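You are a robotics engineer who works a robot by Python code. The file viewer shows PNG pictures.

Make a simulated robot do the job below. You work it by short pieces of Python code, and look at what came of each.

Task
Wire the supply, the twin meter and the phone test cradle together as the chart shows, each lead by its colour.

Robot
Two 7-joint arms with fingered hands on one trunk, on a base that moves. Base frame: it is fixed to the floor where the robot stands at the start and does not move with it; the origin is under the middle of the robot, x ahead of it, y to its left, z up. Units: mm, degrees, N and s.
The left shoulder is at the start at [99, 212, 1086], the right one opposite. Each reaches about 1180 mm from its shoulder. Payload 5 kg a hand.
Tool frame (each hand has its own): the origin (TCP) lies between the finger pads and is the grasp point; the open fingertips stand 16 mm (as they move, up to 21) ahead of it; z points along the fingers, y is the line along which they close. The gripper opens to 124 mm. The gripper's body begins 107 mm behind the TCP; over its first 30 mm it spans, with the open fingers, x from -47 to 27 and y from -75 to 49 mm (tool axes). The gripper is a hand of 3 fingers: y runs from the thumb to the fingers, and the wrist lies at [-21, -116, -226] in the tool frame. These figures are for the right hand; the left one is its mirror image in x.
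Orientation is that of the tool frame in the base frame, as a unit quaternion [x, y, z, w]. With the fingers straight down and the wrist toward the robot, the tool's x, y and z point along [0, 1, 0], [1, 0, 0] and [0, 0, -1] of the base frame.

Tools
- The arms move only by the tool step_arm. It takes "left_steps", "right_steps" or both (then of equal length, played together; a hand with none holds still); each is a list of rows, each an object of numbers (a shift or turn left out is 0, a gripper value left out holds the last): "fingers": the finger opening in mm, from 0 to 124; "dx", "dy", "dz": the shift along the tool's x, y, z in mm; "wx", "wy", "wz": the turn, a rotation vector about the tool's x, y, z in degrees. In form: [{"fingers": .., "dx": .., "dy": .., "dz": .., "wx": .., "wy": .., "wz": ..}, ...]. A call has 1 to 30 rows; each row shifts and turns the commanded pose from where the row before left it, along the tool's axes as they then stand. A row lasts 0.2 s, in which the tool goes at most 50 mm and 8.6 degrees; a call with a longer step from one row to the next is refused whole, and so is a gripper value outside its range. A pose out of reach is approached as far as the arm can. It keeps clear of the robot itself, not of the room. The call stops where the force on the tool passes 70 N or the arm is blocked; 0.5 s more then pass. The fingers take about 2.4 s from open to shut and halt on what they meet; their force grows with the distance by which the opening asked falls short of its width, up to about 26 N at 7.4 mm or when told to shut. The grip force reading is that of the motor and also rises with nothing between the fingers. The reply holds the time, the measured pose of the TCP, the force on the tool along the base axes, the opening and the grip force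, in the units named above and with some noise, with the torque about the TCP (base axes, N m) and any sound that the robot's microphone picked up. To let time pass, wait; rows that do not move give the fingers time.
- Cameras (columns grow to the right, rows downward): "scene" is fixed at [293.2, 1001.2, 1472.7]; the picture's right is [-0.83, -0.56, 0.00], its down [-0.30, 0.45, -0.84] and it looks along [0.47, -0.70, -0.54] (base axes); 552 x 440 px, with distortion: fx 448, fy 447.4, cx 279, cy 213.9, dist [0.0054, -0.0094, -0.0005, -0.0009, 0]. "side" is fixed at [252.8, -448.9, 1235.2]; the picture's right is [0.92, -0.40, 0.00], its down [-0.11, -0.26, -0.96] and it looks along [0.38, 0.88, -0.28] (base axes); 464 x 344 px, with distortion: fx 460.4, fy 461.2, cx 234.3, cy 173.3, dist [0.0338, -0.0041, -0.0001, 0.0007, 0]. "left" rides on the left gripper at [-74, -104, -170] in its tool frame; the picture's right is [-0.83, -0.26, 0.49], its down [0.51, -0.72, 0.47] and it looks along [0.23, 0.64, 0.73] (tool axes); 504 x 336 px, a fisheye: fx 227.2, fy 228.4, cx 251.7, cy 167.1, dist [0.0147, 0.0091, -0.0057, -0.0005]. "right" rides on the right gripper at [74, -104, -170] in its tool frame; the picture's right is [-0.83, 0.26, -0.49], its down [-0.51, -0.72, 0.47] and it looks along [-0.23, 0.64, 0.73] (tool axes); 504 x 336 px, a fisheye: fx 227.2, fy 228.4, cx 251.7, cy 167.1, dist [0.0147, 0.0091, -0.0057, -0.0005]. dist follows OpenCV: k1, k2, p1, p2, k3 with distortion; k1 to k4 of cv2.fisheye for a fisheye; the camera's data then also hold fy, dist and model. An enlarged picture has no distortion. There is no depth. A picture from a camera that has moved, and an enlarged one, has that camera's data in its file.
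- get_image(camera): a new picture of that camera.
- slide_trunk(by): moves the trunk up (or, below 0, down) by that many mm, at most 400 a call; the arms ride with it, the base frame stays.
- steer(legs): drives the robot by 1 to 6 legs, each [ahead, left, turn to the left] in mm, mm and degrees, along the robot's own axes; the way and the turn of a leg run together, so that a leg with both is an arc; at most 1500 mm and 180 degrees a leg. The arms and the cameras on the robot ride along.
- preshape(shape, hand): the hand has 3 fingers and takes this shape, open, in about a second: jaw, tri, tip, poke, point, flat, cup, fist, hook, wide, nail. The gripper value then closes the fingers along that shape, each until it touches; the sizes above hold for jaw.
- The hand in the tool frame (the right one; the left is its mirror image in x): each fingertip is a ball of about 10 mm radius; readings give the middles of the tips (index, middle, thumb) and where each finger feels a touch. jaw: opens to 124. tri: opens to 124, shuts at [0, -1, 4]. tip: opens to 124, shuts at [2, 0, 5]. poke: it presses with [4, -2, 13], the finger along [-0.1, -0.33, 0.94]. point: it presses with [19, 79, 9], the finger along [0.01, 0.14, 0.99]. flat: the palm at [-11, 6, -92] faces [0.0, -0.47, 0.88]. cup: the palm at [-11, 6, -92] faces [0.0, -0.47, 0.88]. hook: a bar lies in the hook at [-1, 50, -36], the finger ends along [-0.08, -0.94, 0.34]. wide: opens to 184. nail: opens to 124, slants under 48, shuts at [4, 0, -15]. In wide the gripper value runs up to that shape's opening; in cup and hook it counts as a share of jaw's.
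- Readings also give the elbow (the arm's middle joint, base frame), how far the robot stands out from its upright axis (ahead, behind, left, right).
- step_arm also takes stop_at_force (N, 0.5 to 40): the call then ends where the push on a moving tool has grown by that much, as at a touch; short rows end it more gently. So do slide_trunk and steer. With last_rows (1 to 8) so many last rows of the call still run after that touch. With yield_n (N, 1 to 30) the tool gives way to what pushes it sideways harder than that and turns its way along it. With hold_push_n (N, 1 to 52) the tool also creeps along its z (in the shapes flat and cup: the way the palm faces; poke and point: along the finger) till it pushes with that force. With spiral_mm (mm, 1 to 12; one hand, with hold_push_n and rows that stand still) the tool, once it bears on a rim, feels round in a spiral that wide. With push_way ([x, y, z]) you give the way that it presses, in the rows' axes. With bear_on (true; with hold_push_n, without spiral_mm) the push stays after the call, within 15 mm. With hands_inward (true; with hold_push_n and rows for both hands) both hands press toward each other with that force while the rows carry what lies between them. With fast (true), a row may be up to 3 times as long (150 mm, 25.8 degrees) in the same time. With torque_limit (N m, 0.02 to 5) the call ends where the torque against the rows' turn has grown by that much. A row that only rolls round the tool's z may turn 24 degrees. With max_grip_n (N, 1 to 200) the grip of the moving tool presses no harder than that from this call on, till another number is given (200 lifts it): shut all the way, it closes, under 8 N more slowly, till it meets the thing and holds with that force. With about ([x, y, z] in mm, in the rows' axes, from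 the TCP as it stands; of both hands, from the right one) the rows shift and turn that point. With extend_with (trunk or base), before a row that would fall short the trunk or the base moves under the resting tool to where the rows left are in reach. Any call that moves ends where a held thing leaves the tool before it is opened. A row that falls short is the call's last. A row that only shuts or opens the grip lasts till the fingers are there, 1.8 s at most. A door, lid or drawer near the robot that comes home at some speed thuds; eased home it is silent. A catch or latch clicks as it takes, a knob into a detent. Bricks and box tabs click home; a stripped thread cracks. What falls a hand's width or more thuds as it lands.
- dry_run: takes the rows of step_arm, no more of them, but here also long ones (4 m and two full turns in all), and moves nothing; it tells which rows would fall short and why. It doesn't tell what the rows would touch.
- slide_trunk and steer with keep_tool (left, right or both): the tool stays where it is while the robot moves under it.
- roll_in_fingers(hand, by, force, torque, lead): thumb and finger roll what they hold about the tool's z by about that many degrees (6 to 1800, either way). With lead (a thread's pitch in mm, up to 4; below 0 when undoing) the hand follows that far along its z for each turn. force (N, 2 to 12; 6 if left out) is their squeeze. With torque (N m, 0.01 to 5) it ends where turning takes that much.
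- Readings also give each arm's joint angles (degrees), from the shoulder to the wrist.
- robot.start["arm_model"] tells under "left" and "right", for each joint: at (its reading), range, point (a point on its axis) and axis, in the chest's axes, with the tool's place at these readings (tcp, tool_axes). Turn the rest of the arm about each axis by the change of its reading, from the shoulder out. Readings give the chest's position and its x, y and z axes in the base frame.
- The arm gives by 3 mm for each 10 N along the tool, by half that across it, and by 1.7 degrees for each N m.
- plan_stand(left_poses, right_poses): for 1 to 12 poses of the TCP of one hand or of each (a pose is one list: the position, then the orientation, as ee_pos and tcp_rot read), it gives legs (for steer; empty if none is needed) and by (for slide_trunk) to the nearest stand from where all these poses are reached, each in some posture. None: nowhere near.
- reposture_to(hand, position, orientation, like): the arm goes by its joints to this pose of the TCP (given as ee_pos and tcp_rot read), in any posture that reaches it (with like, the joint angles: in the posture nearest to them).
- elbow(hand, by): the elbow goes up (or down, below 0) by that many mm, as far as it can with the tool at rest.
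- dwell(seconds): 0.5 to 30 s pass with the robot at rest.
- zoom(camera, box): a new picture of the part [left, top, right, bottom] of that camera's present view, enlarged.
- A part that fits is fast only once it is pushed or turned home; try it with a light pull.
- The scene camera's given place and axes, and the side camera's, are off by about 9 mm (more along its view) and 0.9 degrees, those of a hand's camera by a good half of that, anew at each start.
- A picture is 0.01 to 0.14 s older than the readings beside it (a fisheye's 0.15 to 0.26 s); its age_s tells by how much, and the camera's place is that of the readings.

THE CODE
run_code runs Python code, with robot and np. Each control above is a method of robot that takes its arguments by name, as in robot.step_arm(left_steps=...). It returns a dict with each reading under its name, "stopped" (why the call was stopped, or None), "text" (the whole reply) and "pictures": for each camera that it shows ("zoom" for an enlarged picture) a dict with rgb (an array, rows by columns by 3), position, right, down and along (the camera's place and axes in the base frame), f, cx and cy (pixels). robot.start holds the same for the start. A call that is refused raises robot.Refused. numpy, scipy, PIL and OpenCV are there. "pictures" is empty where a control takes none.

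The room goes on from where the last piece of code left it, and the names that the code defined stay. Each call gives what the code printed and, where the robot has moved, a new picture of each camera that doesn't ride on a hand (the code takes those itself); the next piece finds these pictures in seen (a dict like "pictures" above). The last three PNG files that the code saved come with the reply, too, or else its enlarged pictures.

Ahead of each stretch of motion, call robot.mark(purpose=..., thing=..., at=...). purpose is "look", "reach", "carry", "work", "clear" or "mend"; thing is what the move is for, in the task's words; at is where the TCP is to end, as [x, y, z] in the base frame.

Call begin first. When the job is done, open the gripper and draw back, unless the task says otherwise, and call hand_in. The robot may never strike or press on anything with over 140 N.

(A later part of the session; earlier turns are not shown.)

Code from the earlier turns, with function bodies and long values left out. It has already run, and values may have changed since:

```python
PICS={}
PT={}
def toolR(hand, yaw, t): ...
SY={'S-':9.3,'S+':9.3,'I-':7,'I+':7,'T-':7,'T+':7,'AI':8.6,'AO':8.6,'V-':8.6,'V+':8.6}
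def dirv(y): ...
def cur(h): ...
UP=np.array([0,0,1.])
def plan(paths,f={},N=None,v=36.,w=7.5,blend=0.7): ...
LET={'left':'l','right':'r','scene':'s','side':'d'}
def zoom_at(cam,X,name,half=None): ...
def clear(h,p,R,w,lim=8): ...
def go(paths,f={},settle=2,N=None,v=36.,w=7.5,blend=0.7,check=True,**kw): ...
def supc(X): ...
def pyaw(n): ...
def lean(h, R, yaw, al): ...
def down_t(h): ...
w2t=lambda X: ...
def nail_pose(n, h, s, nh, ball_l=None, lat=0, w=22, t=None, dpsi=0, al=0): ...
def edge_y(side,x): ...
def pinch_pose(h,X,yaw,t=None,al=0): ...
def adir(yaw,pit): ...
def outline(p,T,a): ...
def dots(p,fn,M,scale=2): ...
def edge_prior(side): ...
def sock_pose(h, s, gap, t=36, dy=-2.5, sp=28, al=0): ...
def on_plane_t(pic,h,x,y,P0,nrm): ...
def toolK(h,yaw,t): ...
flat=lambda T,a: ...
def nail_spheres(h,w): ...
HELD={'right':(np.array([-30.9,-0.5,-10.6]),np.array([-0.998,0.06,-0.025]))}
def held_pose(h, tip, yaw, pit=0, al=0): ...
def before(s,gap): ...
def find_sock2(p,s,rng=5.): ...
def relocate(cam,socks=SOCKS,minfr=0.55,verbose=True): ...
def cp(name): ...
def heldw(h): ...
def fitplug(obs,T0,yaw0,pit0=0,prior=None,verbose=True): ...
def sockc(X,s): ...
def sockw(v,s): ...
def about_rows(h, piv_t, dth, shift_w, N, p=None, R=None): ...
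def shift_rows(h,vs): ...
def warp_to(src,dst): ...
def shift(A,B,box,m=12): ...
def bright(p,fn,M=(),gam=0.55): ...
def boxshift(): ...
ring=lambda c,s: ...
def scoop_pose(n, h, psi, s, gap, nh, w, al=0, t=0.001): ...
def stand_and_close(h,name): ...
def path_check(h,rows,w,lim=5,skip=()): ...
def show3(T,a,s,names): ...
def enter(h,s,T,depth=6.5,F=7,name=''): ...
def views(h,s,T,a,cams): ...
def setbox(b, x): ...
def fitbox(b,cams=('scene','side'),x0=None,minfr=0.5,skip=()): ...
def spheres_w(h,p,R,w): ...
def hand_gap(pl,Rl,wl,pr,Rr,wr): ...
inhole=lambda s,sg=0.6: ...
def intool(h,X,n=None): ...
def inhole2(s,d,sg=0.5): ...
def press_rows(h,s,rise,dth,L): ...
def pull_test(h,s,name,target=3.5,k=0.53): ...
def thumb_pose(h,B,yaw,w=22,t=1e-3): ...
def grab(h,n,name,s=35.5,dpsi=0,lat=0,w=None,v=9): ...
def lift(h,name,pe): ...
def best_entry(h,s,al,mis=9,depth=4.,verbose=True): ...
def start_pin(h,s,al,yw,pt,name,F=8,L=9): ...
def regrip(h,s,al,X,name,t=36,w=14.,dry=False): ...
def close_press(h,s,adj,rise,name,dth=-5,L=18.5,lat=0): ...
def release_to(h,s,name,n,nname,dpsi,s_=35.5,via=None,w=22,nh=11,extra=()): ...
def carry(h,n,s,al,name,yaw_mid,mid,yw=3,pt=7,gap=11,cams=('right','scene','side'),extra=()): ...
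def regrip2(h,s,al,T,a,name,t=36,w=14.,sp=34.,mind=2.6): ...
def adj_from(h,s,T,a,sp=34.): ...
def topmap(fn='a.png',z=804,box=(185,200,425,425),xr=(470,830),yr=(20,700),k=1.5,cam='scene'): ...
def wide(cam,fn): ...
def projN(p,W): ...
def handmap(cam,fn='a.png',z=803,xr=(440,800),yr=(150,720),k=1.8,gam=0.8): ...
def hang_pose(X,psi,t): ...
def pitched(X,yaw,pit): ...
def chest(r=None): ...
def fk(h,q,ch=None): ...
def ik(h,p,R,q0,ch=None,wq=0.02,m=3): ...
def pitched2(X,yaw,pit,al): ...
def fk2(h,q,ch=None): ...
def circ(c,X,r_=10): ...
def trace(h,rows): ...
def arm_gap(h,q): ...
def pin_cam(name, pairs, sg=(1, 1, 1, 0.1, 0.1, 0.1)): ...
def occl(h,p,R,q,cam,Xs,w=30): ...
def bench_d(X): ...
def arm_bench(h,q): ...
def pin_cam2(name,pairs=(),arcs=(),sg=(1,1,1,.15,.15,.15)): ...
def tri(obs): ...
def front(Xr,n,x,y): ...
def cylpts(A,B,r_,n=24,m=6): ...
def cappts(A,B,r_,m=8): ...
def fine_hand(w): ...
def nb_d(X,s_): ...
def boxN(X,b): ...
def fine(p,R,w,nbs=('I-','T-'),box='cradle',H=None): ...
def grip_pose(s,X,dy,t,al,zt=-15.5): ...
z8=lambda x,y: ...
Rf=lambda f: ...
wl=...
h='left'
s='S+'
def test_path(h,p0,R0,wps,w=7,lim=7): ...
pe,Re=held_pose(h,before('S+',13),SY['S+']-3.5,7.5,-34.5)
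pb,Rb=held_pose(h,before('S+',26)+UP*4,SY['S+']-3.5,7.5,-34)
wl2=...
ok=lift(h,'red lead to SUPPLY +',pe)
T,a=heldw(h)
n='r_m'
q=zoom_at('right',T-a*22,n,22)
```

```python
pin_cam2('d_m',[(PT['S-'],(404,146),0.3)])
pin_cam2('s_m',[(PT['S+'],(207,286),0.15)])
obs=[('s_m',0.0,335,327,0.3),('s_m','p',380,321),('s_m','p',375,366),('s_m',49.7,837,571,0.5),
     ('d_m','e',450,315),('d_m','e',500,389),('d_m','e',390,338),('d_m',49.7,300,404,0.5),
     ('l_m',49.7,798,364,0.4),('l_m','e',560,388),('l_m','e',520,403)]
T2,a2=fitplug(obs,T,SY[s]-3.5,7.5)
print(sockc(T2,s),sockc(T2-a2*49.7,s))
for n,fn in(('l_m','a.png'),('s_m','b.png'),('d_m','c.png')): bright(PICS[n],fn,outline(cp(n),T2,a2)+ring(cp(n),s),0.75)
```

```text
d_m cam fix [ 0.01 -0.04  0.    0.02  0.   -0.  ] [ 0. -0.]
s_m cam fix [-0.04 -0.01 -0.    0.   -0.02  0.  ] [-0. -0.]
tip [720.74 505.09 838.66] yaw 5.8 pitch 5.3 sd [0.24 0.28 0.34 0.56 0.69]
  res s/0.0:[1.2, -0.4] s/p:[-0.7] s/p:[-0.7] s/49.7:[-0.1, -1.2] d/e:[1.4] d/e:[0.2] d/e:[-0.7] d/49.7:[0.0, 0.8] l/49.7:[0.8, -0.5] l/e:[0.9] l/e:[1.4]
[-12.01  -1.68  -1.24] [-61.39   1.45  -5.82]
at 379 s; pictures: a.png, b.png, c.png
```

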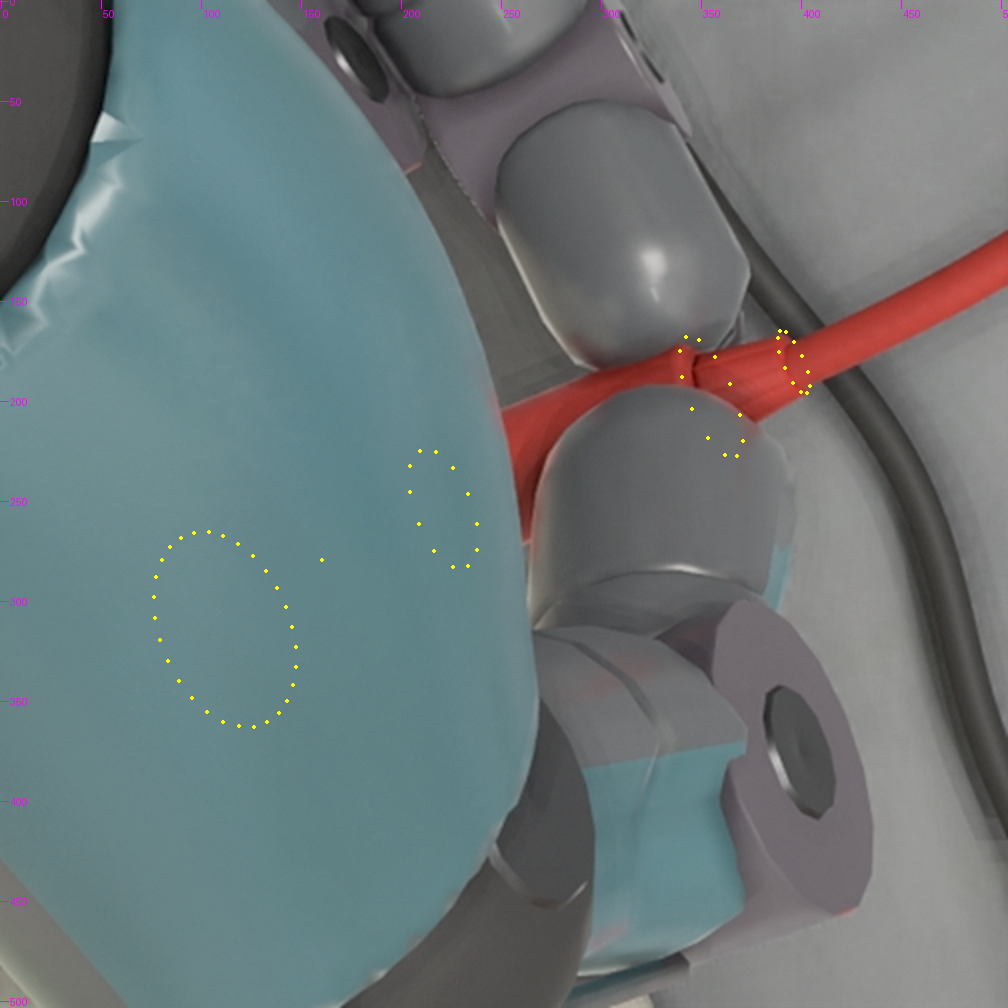

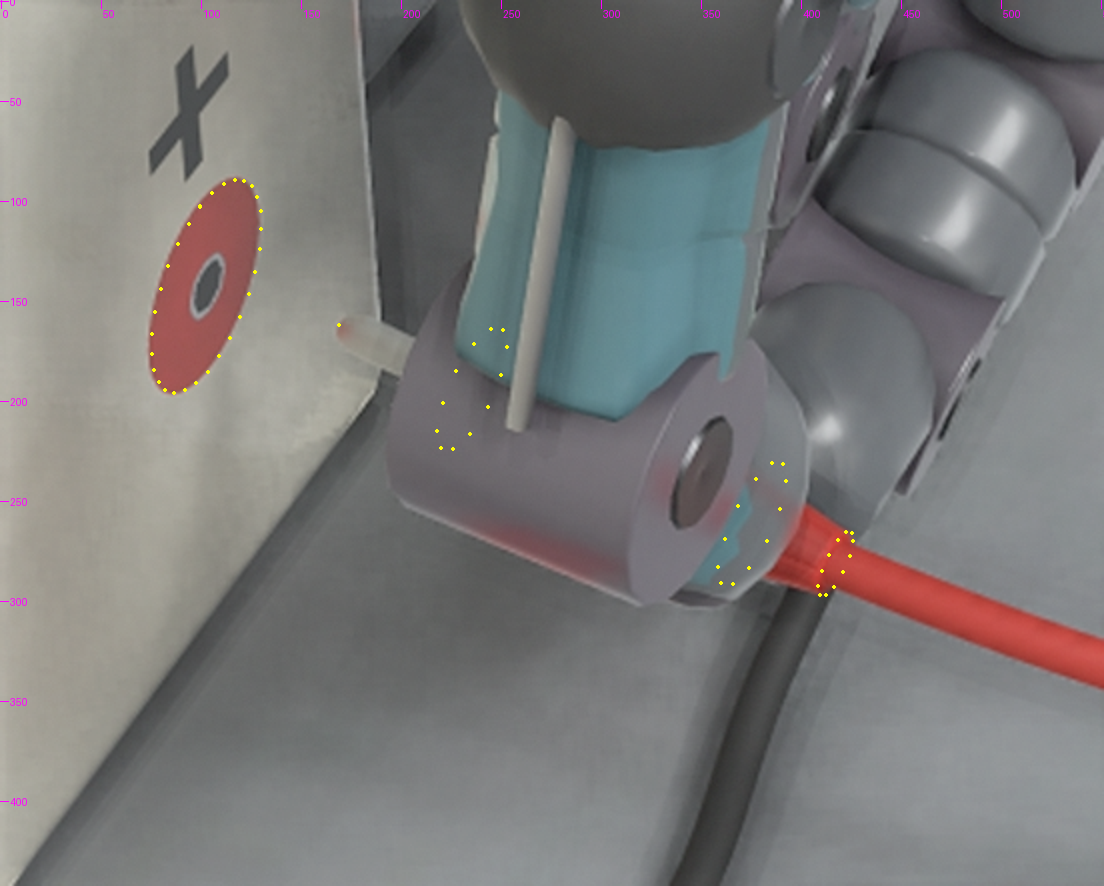

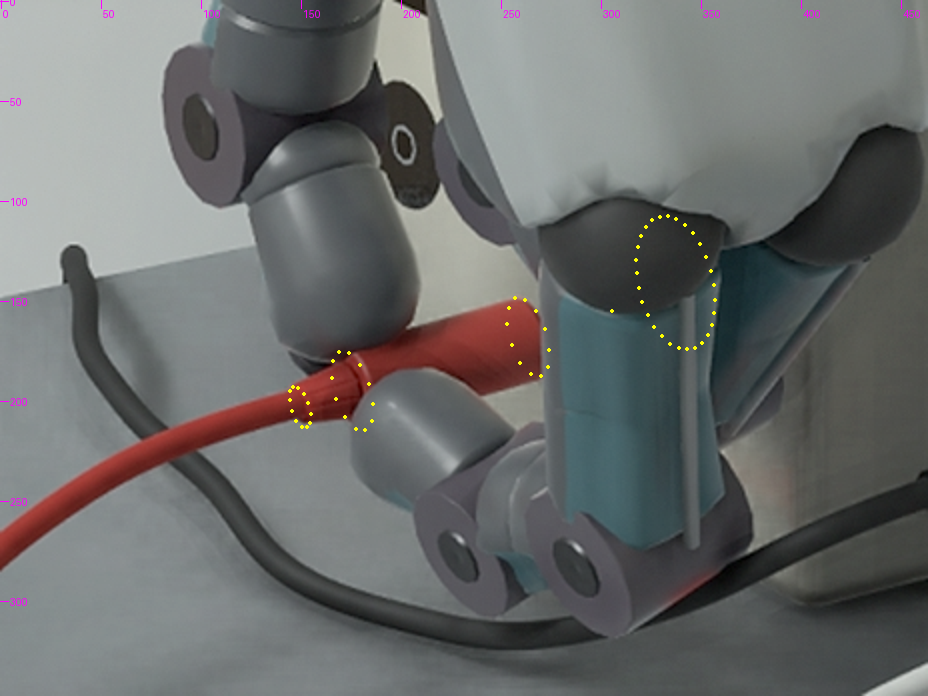

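```python
p,R=cur(h);HELD[h]=(R.T@(T2-p),R.T@a2);print(HELD[h])
p1,R1=held_pose(h,before(s,-3.5),SY[s]-3,6.5,-34.5);print(clear(h,p1,R1,5,6),fine(p1,R1,5,nbs=('I-',),box='supply')[:3])
T,a=start_pin(h,s,-34.5,-3,6.5,'red lead into SUPPLY +',L=10.5)
views(h,s,T,a,('left','scene','side'))
```

```text
(array([ 33.16,   3.9 , -11.92]), array([ 0.99,  0.12, -0.02]))
[(5.9, 'palm2', 'supply')] [(2.8, 'mPIP', 'supply'), (4.3, 'iprox', 'I-'), (4.9, 'mprox', 'supply')]
t 381.6 stopped None
  left [705.0, 512.1, 827.2] F [-6.8, -1.5, -0.8] T [0.0, -0.09, -0.05] w 4.0 g 12.0 [[-6.3, 11.0, -13.6], [11.4, -3.4, -70.8], [-3.7, -14.5, -16.8]]
   ['left_mean force: [-7.43, -1.44, -0.1]', 'left_touch: [[-3.8, 3.5, -10.6], -, [-4.7, -6.1, -12.5]]', 'right_mean force: [0.24, 0.48, -0.28]', "left joints allow a turn about the tool's z of: [140.0, -190.0]"]
tip by readings [ 5.53 -0.33  0.41]
left [('S-', [0.4, -0.0], np.float64(1.0))] -> [-0.1  -0.15  0.08  0.03 -0.02  0.01] res 0.0
at 382 s; pictures: scene, side, a.png, b.png, c.png
```

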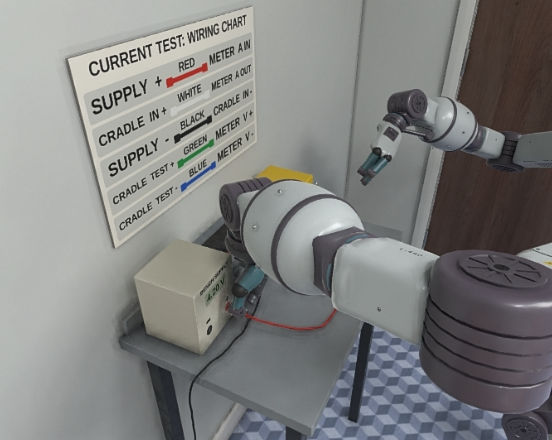

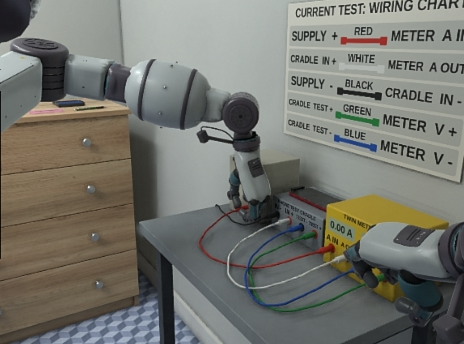

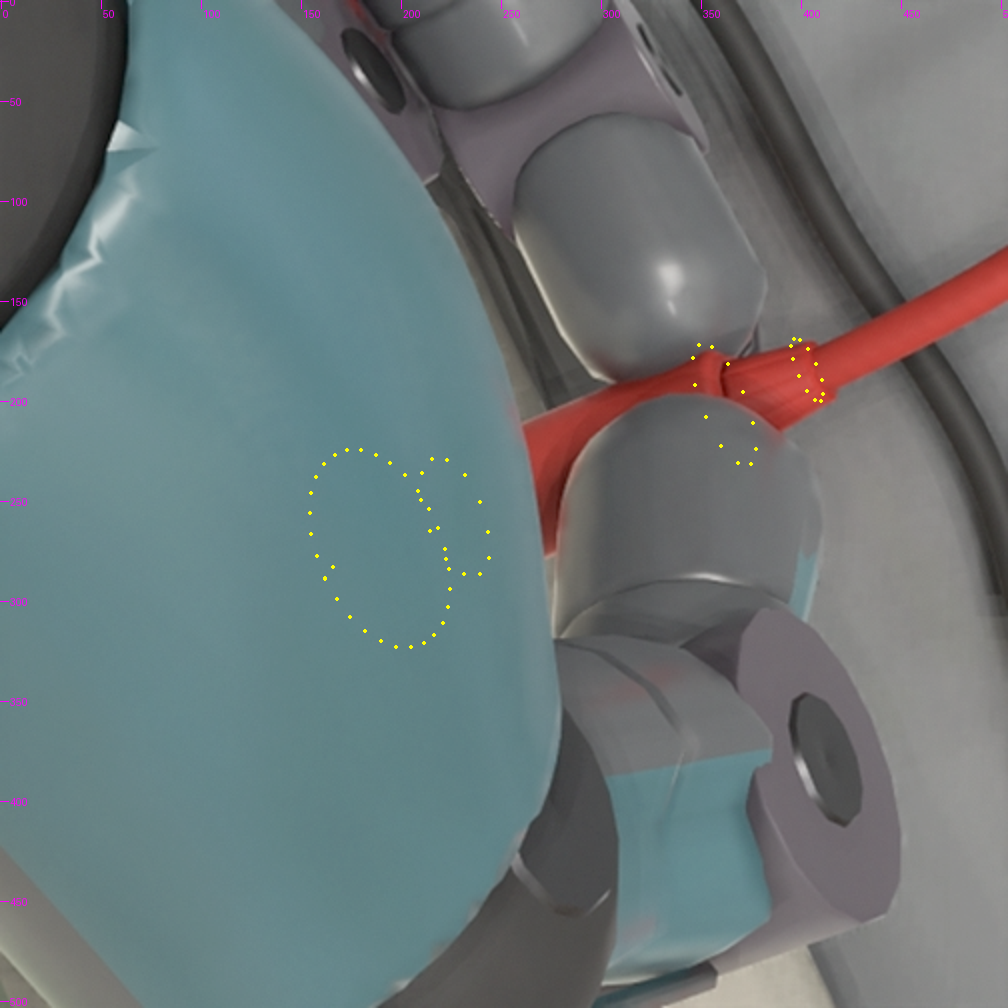

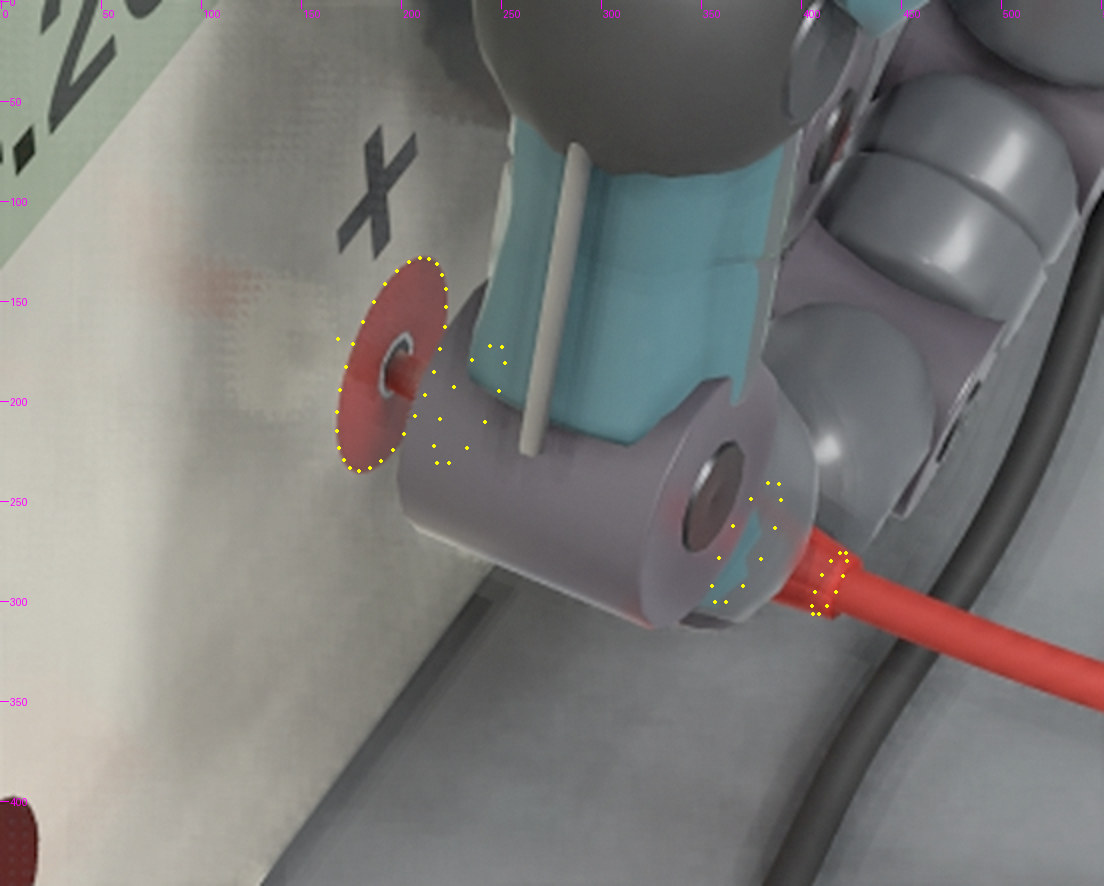

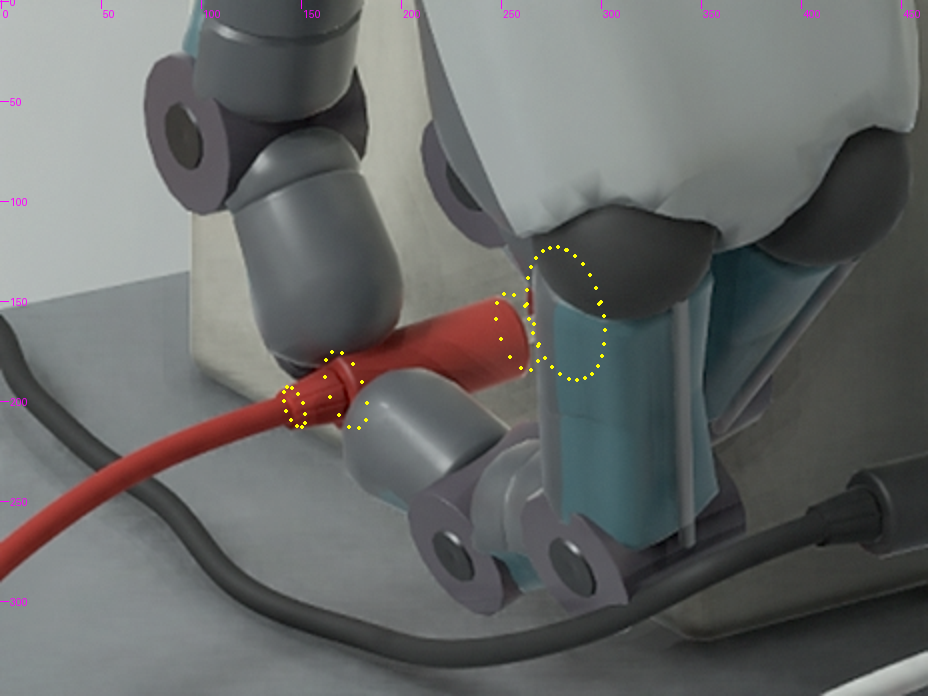

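```python
pin_cam2('s_m',[(PT['S+'],(396,364),0.15)])
obs=[('s_m',49.7,849,589,0.4),('s_m','p',407,397),
     ('d_m','e',450,312),('d_m','e',500,384),('d_m','e',410,326),('d_m',49.7,287,410,0.4),('d_m','f',527,340),
     ('l_m',49.7,820,370,0.4),('l_m','e',560,410)]
T,a=fitplug(obs,T-dirv(SY[s])*2,SY[s]-3,6.5,prior=inhole(s))
print(sockc(T,s),sockc(T-a*49.7,s))
Rt=lean(h,toolR(h,SY[s],36),SY[s],-30);G=np.array([-4.7,-1.2,-15.8])
for al in(-30,-25,-20,-12,0):
  Rt=lean(h,toolR(h,SY[s],36),SY[s],al)
  for x in(-31,-18):
    pp=PT[s]+sockw([x,0,-1.5 if x<-25 else 0],s)-Rt@G
    print(al,x,clear(h,pp,Rt,14,8)[:2],fine(pp,Rt,14 if x<-25 else 8,nbs=('I-',),box='supply')[:2])
```

```text
s_m cam fix [-0.05 -0.   -0.01  0.   -0.02  0.  ] [-0. -0.]
tip [736.64 509.1  839.92] yaw 5.7 pitch 6.5 sd [0.21 0.31 0.32 0.55 0.65]
  res s/49.7:[-1.0, 0.5] s/p:[-0.6] d/e:[0.2] d/e:[1.2] d/e:[-0.2] d/49.7:[-0.4, -0.2] d/f:[-0.1] l/49.7:[0.4, 0.6] l/e:[-1.4]
[ 4.33 -0.32  0.03] [-44.94   2.86  -5.64]
-30 -31 [] [(1.8, 'iprox', 'I-'), (6.5, 'PIP', 'I-')]
-30 -18 [(4.8, 'mdip', 'supply'), (6.0, 'tb', 'supply')] [(3.4, 'IP', 'supply'), (5.9, 'iprox', 'I-')]
-25 -31 [] [(3.2, 'iprox', 'I-'), (5.6, 'PIP', 'I-')]
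-25 -18 [(4.8, 'mdip', 'supply'), (6.0, 'tb', 'supply')] [(3.4, 'IP', 'supply'), (5.0, 'mPIP', 'supply')]
-20 -31 [] [(4.6, 'iprox', 'I-'), (4.9, 'PIP', 'I-')]
-20 -18 [(4.8, 'mdip', 'supply'), (6.0, 'tb', 'supply')] [(3.4, 'IP', 'supply'), (3.9, 'mPIP', 'supply')]
-12 -31 [] [(7.1, 'PIP', 'I-'), (7.9, 'iprox', 'I-')]
-12 -18 [(4.8, 'mdip', 'supply'), (6.0, 'tb', 'supply')] [(2.4, 'mPIP', 'supply'), (3.4, 'IP', 'supply')]
0 -31 [] [(14.3, 'mPIP', 'supply'), (16.1, 'PIP', 'I-')]
0 -18 [(4.8, 'mdip', 'supply'), (5.4, 'mpip', 'supply')] [(1.4, 'mPIP', 'supply'), (3.4, 'IP', 'supply')]
at 382 s; pictures: none, as the robot has not moved
```

```python
r=regrip2(h,s,-28,T,a,'red lead into SUPPLY +')
views(h,s,T,a,('left','scene','side'))
```

```text
depth [ 4.33 -0.32  0.03] pinch by readings [-31.98   2.21  -3.18] plug point [-29.37   1.86  -3.85] push 6.953573577943191
clear []
t 385.1 stopped None
  left [714.1, 510.5, 828.3] F [0.7, 0.4, -0.1] T [0.01, 0.0, -0.02] w 14.5 g 0.0 [[-4.2, 17.3, -14.7], [12.1, -5.0, -57.4], [-2.9, -18.0, -15.8]]
   ['left_mean force: [0.06, 0.59, 0.09]', 'right_mean force: [-0.09, 0.03, -0.13]', "left joints allow a turn about the tool's z of: [180.0, -190.0]"]
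[-4.2, 17.3, -14.7] [-29.71 -14.96 -11.35]
[-2.9, -18.0, -15.8] [-29.27  15.46   6.65]
left [('S-', [1.1, 0.7], np.float64(1.0))] -> [-0.2  -0.64  0.36  0.12 -0.04  0.  ] res 0.1
at 388 s; pictures: scene, side, a.png, b.png, c.png
```

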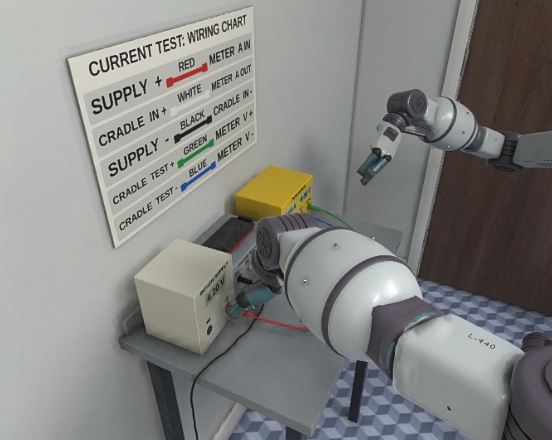

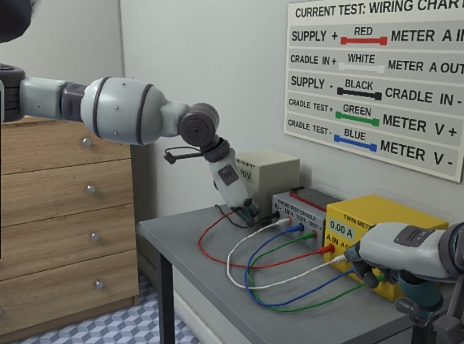

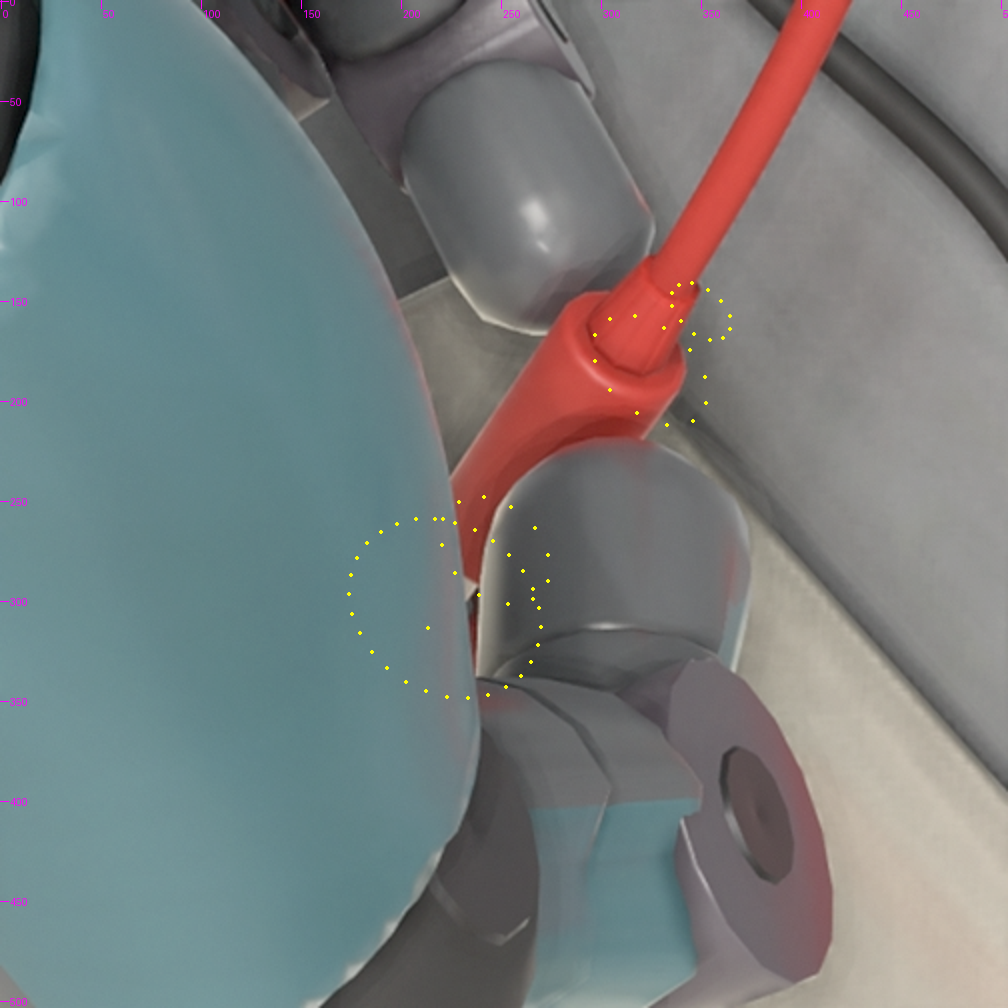

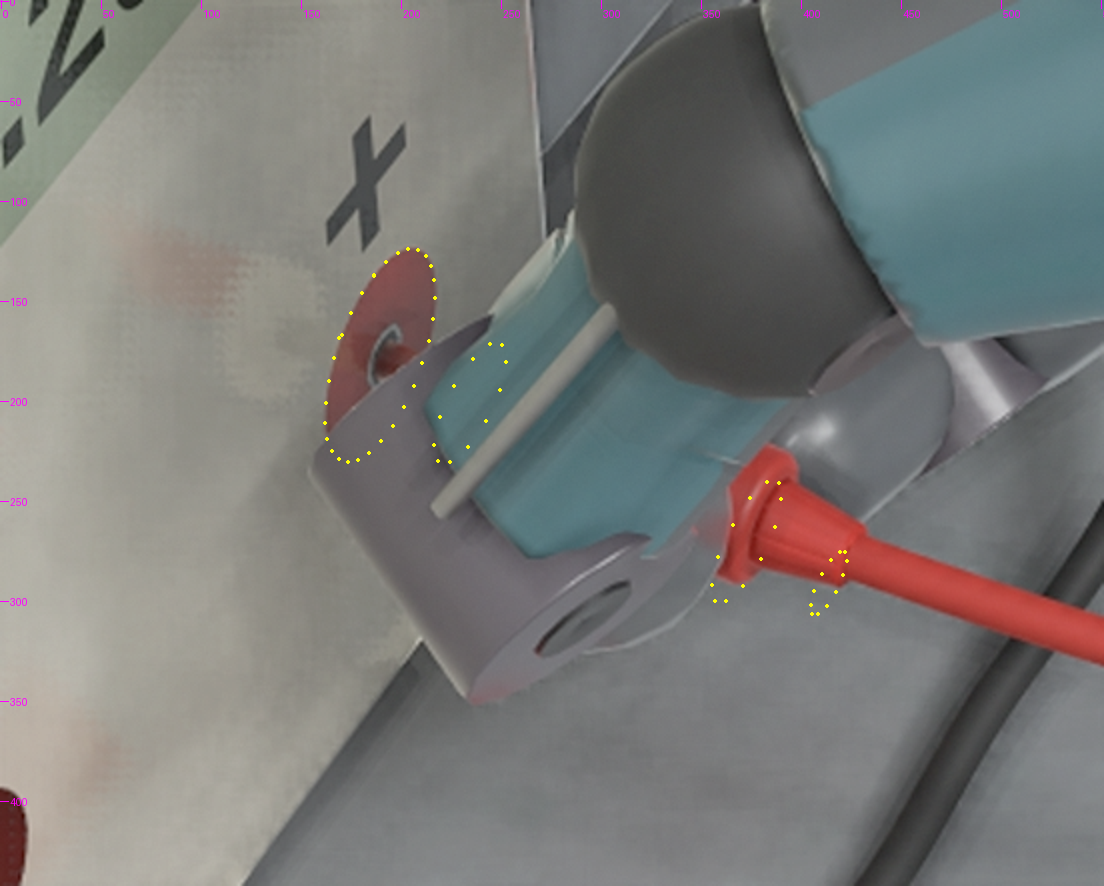

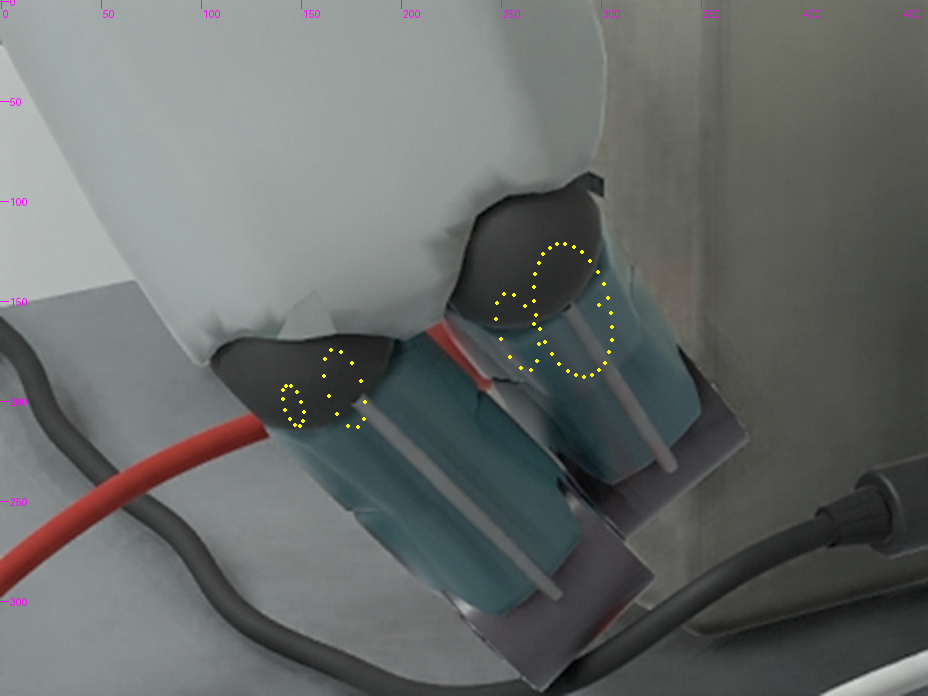

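```python
obs=[('s_m',49.7,851,555,0.4),('s_m','e',755,452),('s_m','e',728,579),
     ('l_m',49.7,672,283,0.4),('l_m',41.5,632,345,0.5),('l_m','e',500,408),('l_m','e',550,334),('l_m','e',660,412)]
T,a=fitplug(obs,T,SY[s],3,prior=inhole2(s,3.5))
print(sockc(T,s),sockc(T-a*49.7,s))
adj,X=adj_from(h,s,T,a);print(adj,X)
for n,fn in(('l_m','a.png'),('s_m','b.png')): bright(PICS[n],fn,outline(cp(n),T,a)+ring(cp(n),s),0.75)
```

```text
tip [736.48 508.99 840.31] yaw 9.6 pitch 7.2 sd [0.33 0.52 0.62 0.87 1.07]
  res s/49.7:[-0.2, 0.5] s/e:[-2.4] s/e:[0.4] l/49.7:[0.4, 1.1] l/41.5:[0.5, -0.1] l/e:[1.1] l/e:[1.3] l/e:[-0.3]
[ 4.16 -0.39  0.42] [-45.15  -0.61  -5.78]
plug point [-29.57  -0.54  -3.82] adj by hand cam [ 1.51 -0.57 -1.3 ] by readings [ 1.17 -1.65 -1.67]
[ 1.39 -0.95 -1.43] [-29.57  -0.54  -3.82]
at 388 s; pictures: a.png, b.png
```

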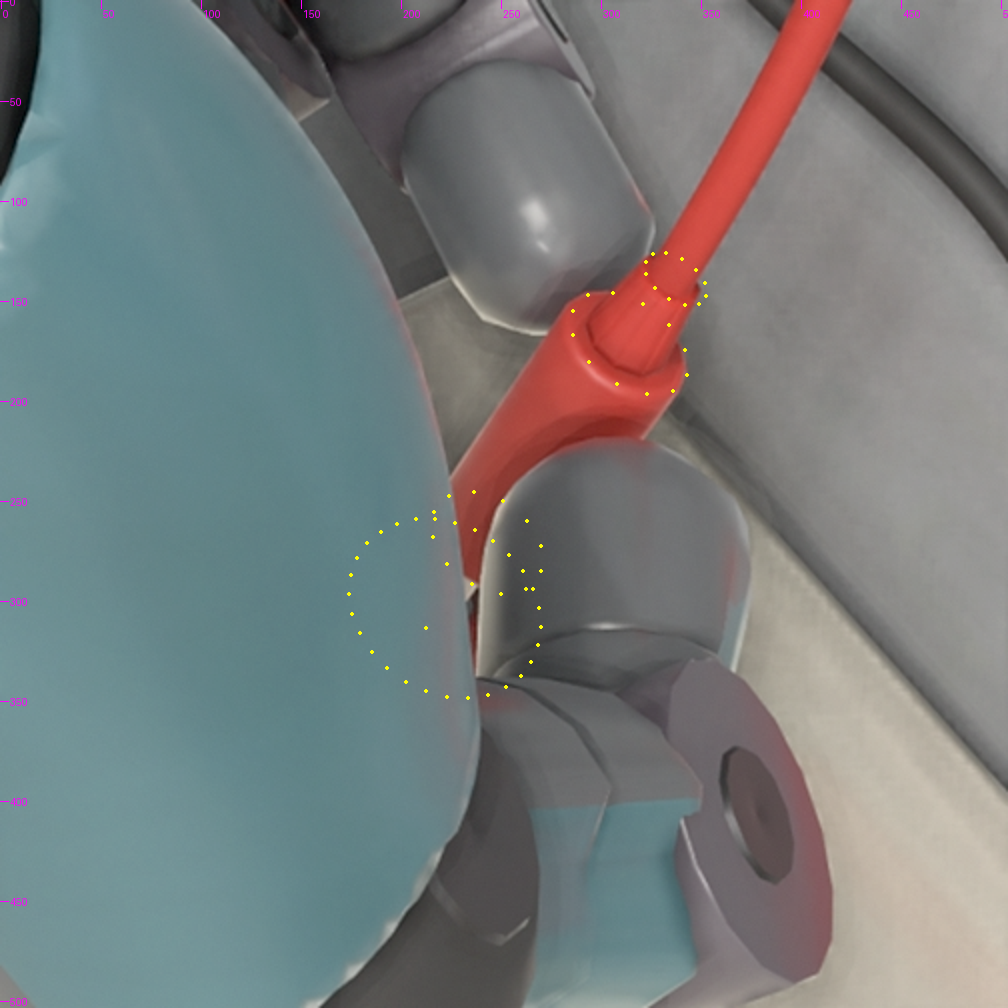

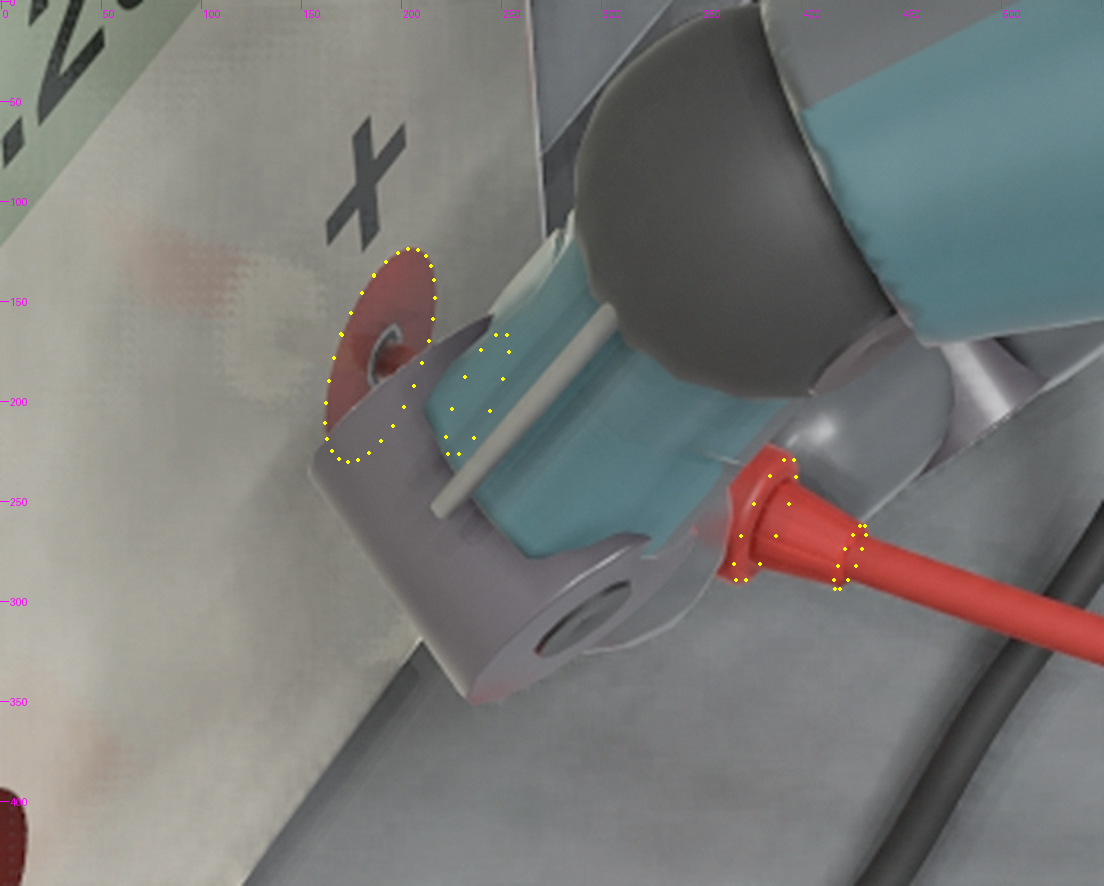

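```python
adj=adj*np.array([0.6,1,0.8])
r=close_press(h,s,adj,3.4,'red lead into SUPPLY +',dth=-3,L=18.5,lat=-0.7*X[1])
print([l for l in r['text'].split('\n') if 'sound' in l.lower() or 'click' in l.lower() or 'snap' in l.lower()])
T=PT[s]+dirv(SY[s])*13.5;a=dirv(SY[s])
views(h,s,T,a,('left','scene','side'))
```

```text
t 388.6 stopped None
  left [714.9, 511.4, 826.3] F [0.3, 0.6, 1.9] T [-0.04, 0.01, 0.02] w 7.3 g 20.0 [[-5.8, 11.5, -14.7], [11.9, -4.5, -59.9], [-3.0, -15.4, -17.4]]
   ['left_touch: [[-5.9, 5.7, -16.0], -, [-2.9, -6.9, -14.7]]', "left joints allow a turn about the tool's z of: [180.0, -190.0]"]
t 391.4 stopped None
  left [728.6, 512.2, 829.4] F [-16.9, 0.1, 1.0] T [0.01, -0.16, -0.1] w 8.0 g 20.5 [[-7.8, 11.4, -15.6], [11.5, -3.1, -70.9], [-4.7, -14.2, -18.1]]
   ['left_mean force: [-16.45, -0.42, 0.75]', 'left_touch: [[-6.9, 4.2, -16.8], -, [-5.3, -6.1, -16.0]]', 'right_mean force: [-0.23, 0.22, 0.09]', "left joints allow a turn about the tool's z of: [170.0, -190.0]", 'heard: snap']
pinch moved [14.15 -1.67  3.68] now [-15.48   0.29  -0.7 ]
['heard: snap']
left [('S-', [0.5, 0.2], np.float64(1.0))] -> [-0.11 -0.26  0.15  0.05 -0.02  0.  ] res 0.0
at 392 s; pictures: scene, side, a.png, b.png, c.png
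```

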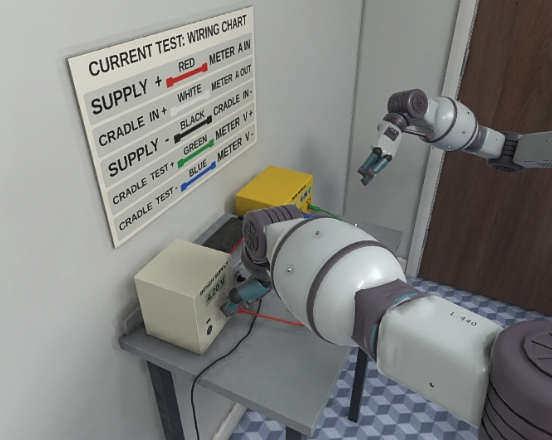

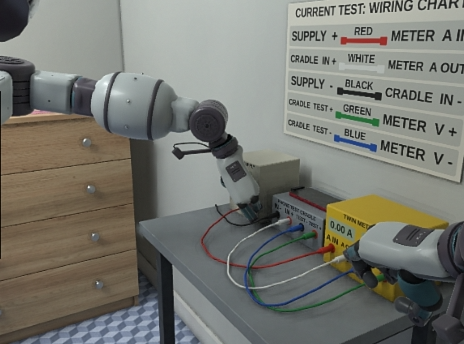

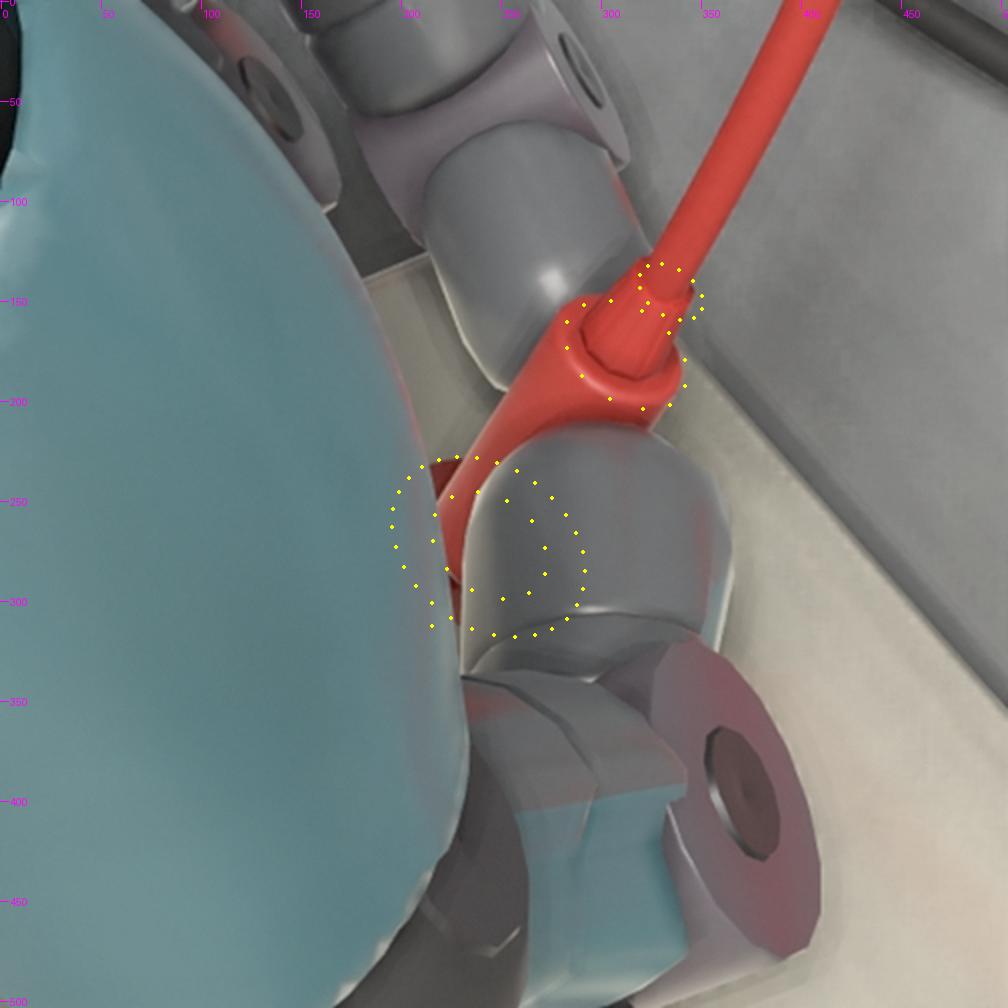

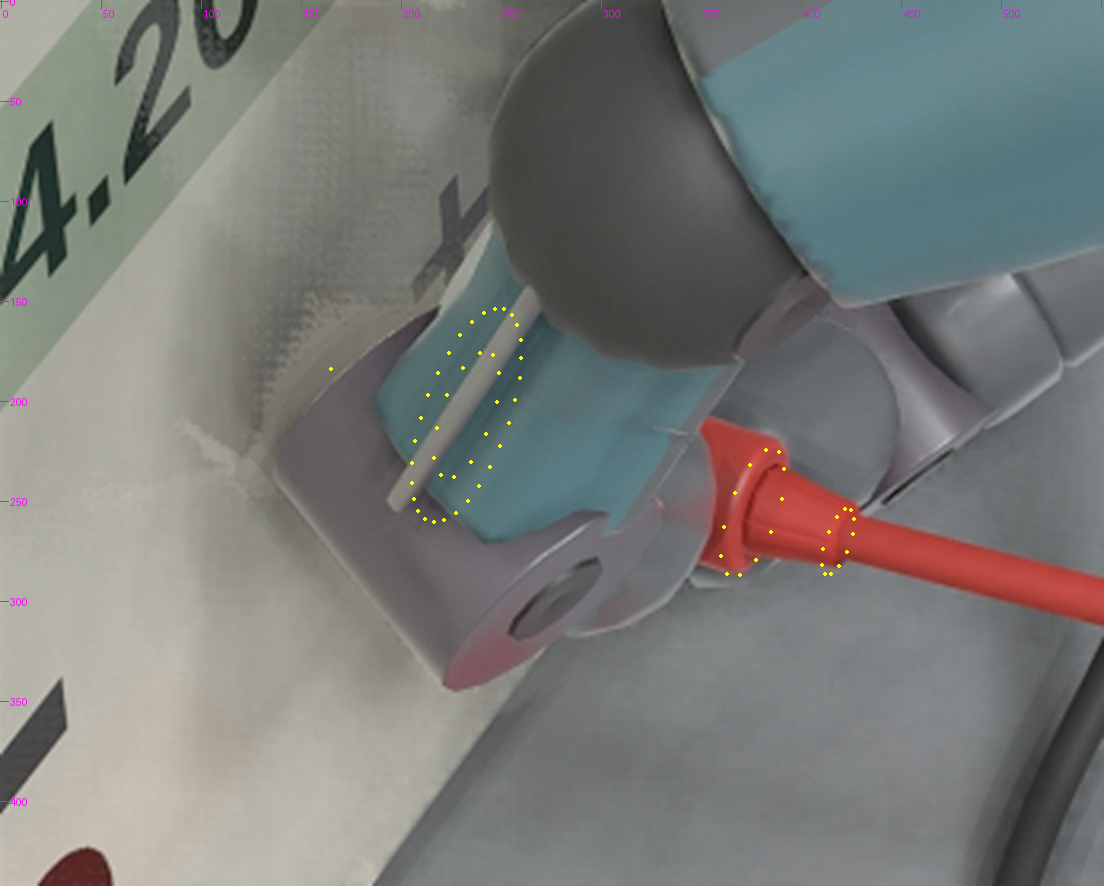

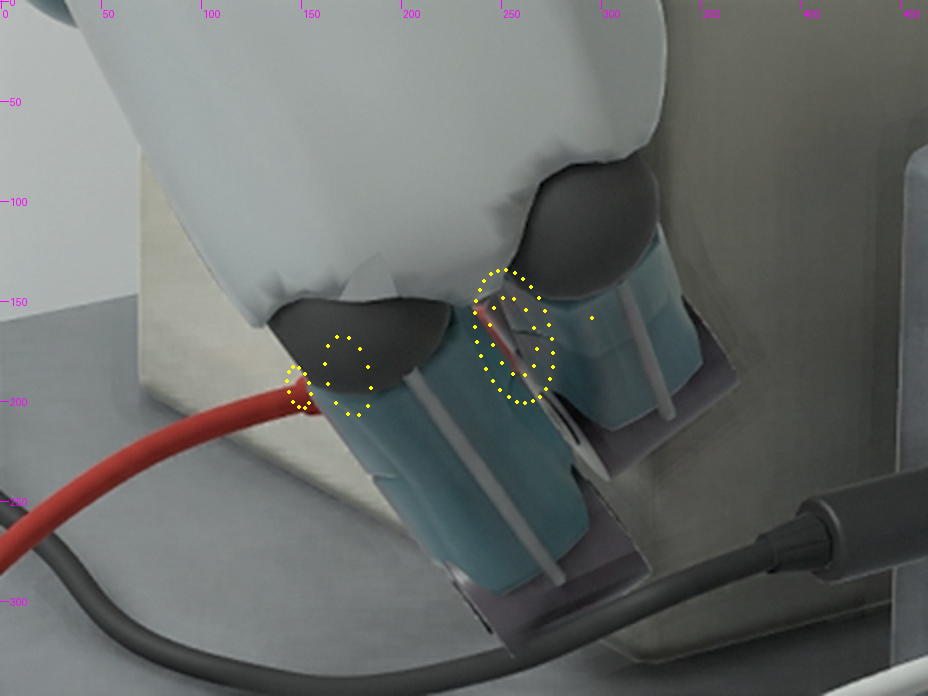

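```python
r=pull_test(h,s,'red lead into SUPPLY +',4.3,0.53)
views(h,s,T,a,('left','scene'))
wide('right','c.png')
```

```text
t 393.1 stopped None
  left [725.6, 511.7, 830.3] F [5.4, 3.3, 2.2] T [-0.07, 0.07, 0.03] w 6.3 g 19.4 [[-6.3, 11.7, -14.3], [11.5, -3.1, -70.9], [-3.3, -14.3, -17.4]]
   ['left_mean force: [4.67, 3.64, 3.08]', 'left_touch: [[-7.1, 6.7, -16.4], -, [-3.3, -5.9, -16.0]]', 'right_mean force: [-0.03, 0.26, -0.08]', "left joints allow a turn about the tool's z of: [170.0, -190.0]"]
pull 5.200988016902357 moved [-3.04 -0.    0.9 ]
left [('S-', [1.8, 0.3], np.float64(1.0))] -> [-0.57 -0.82  0.5   0.15 -0.09  0.02] res 0.1
at 393 s; pictures: scene, side, a.png, b.png, c.png
```

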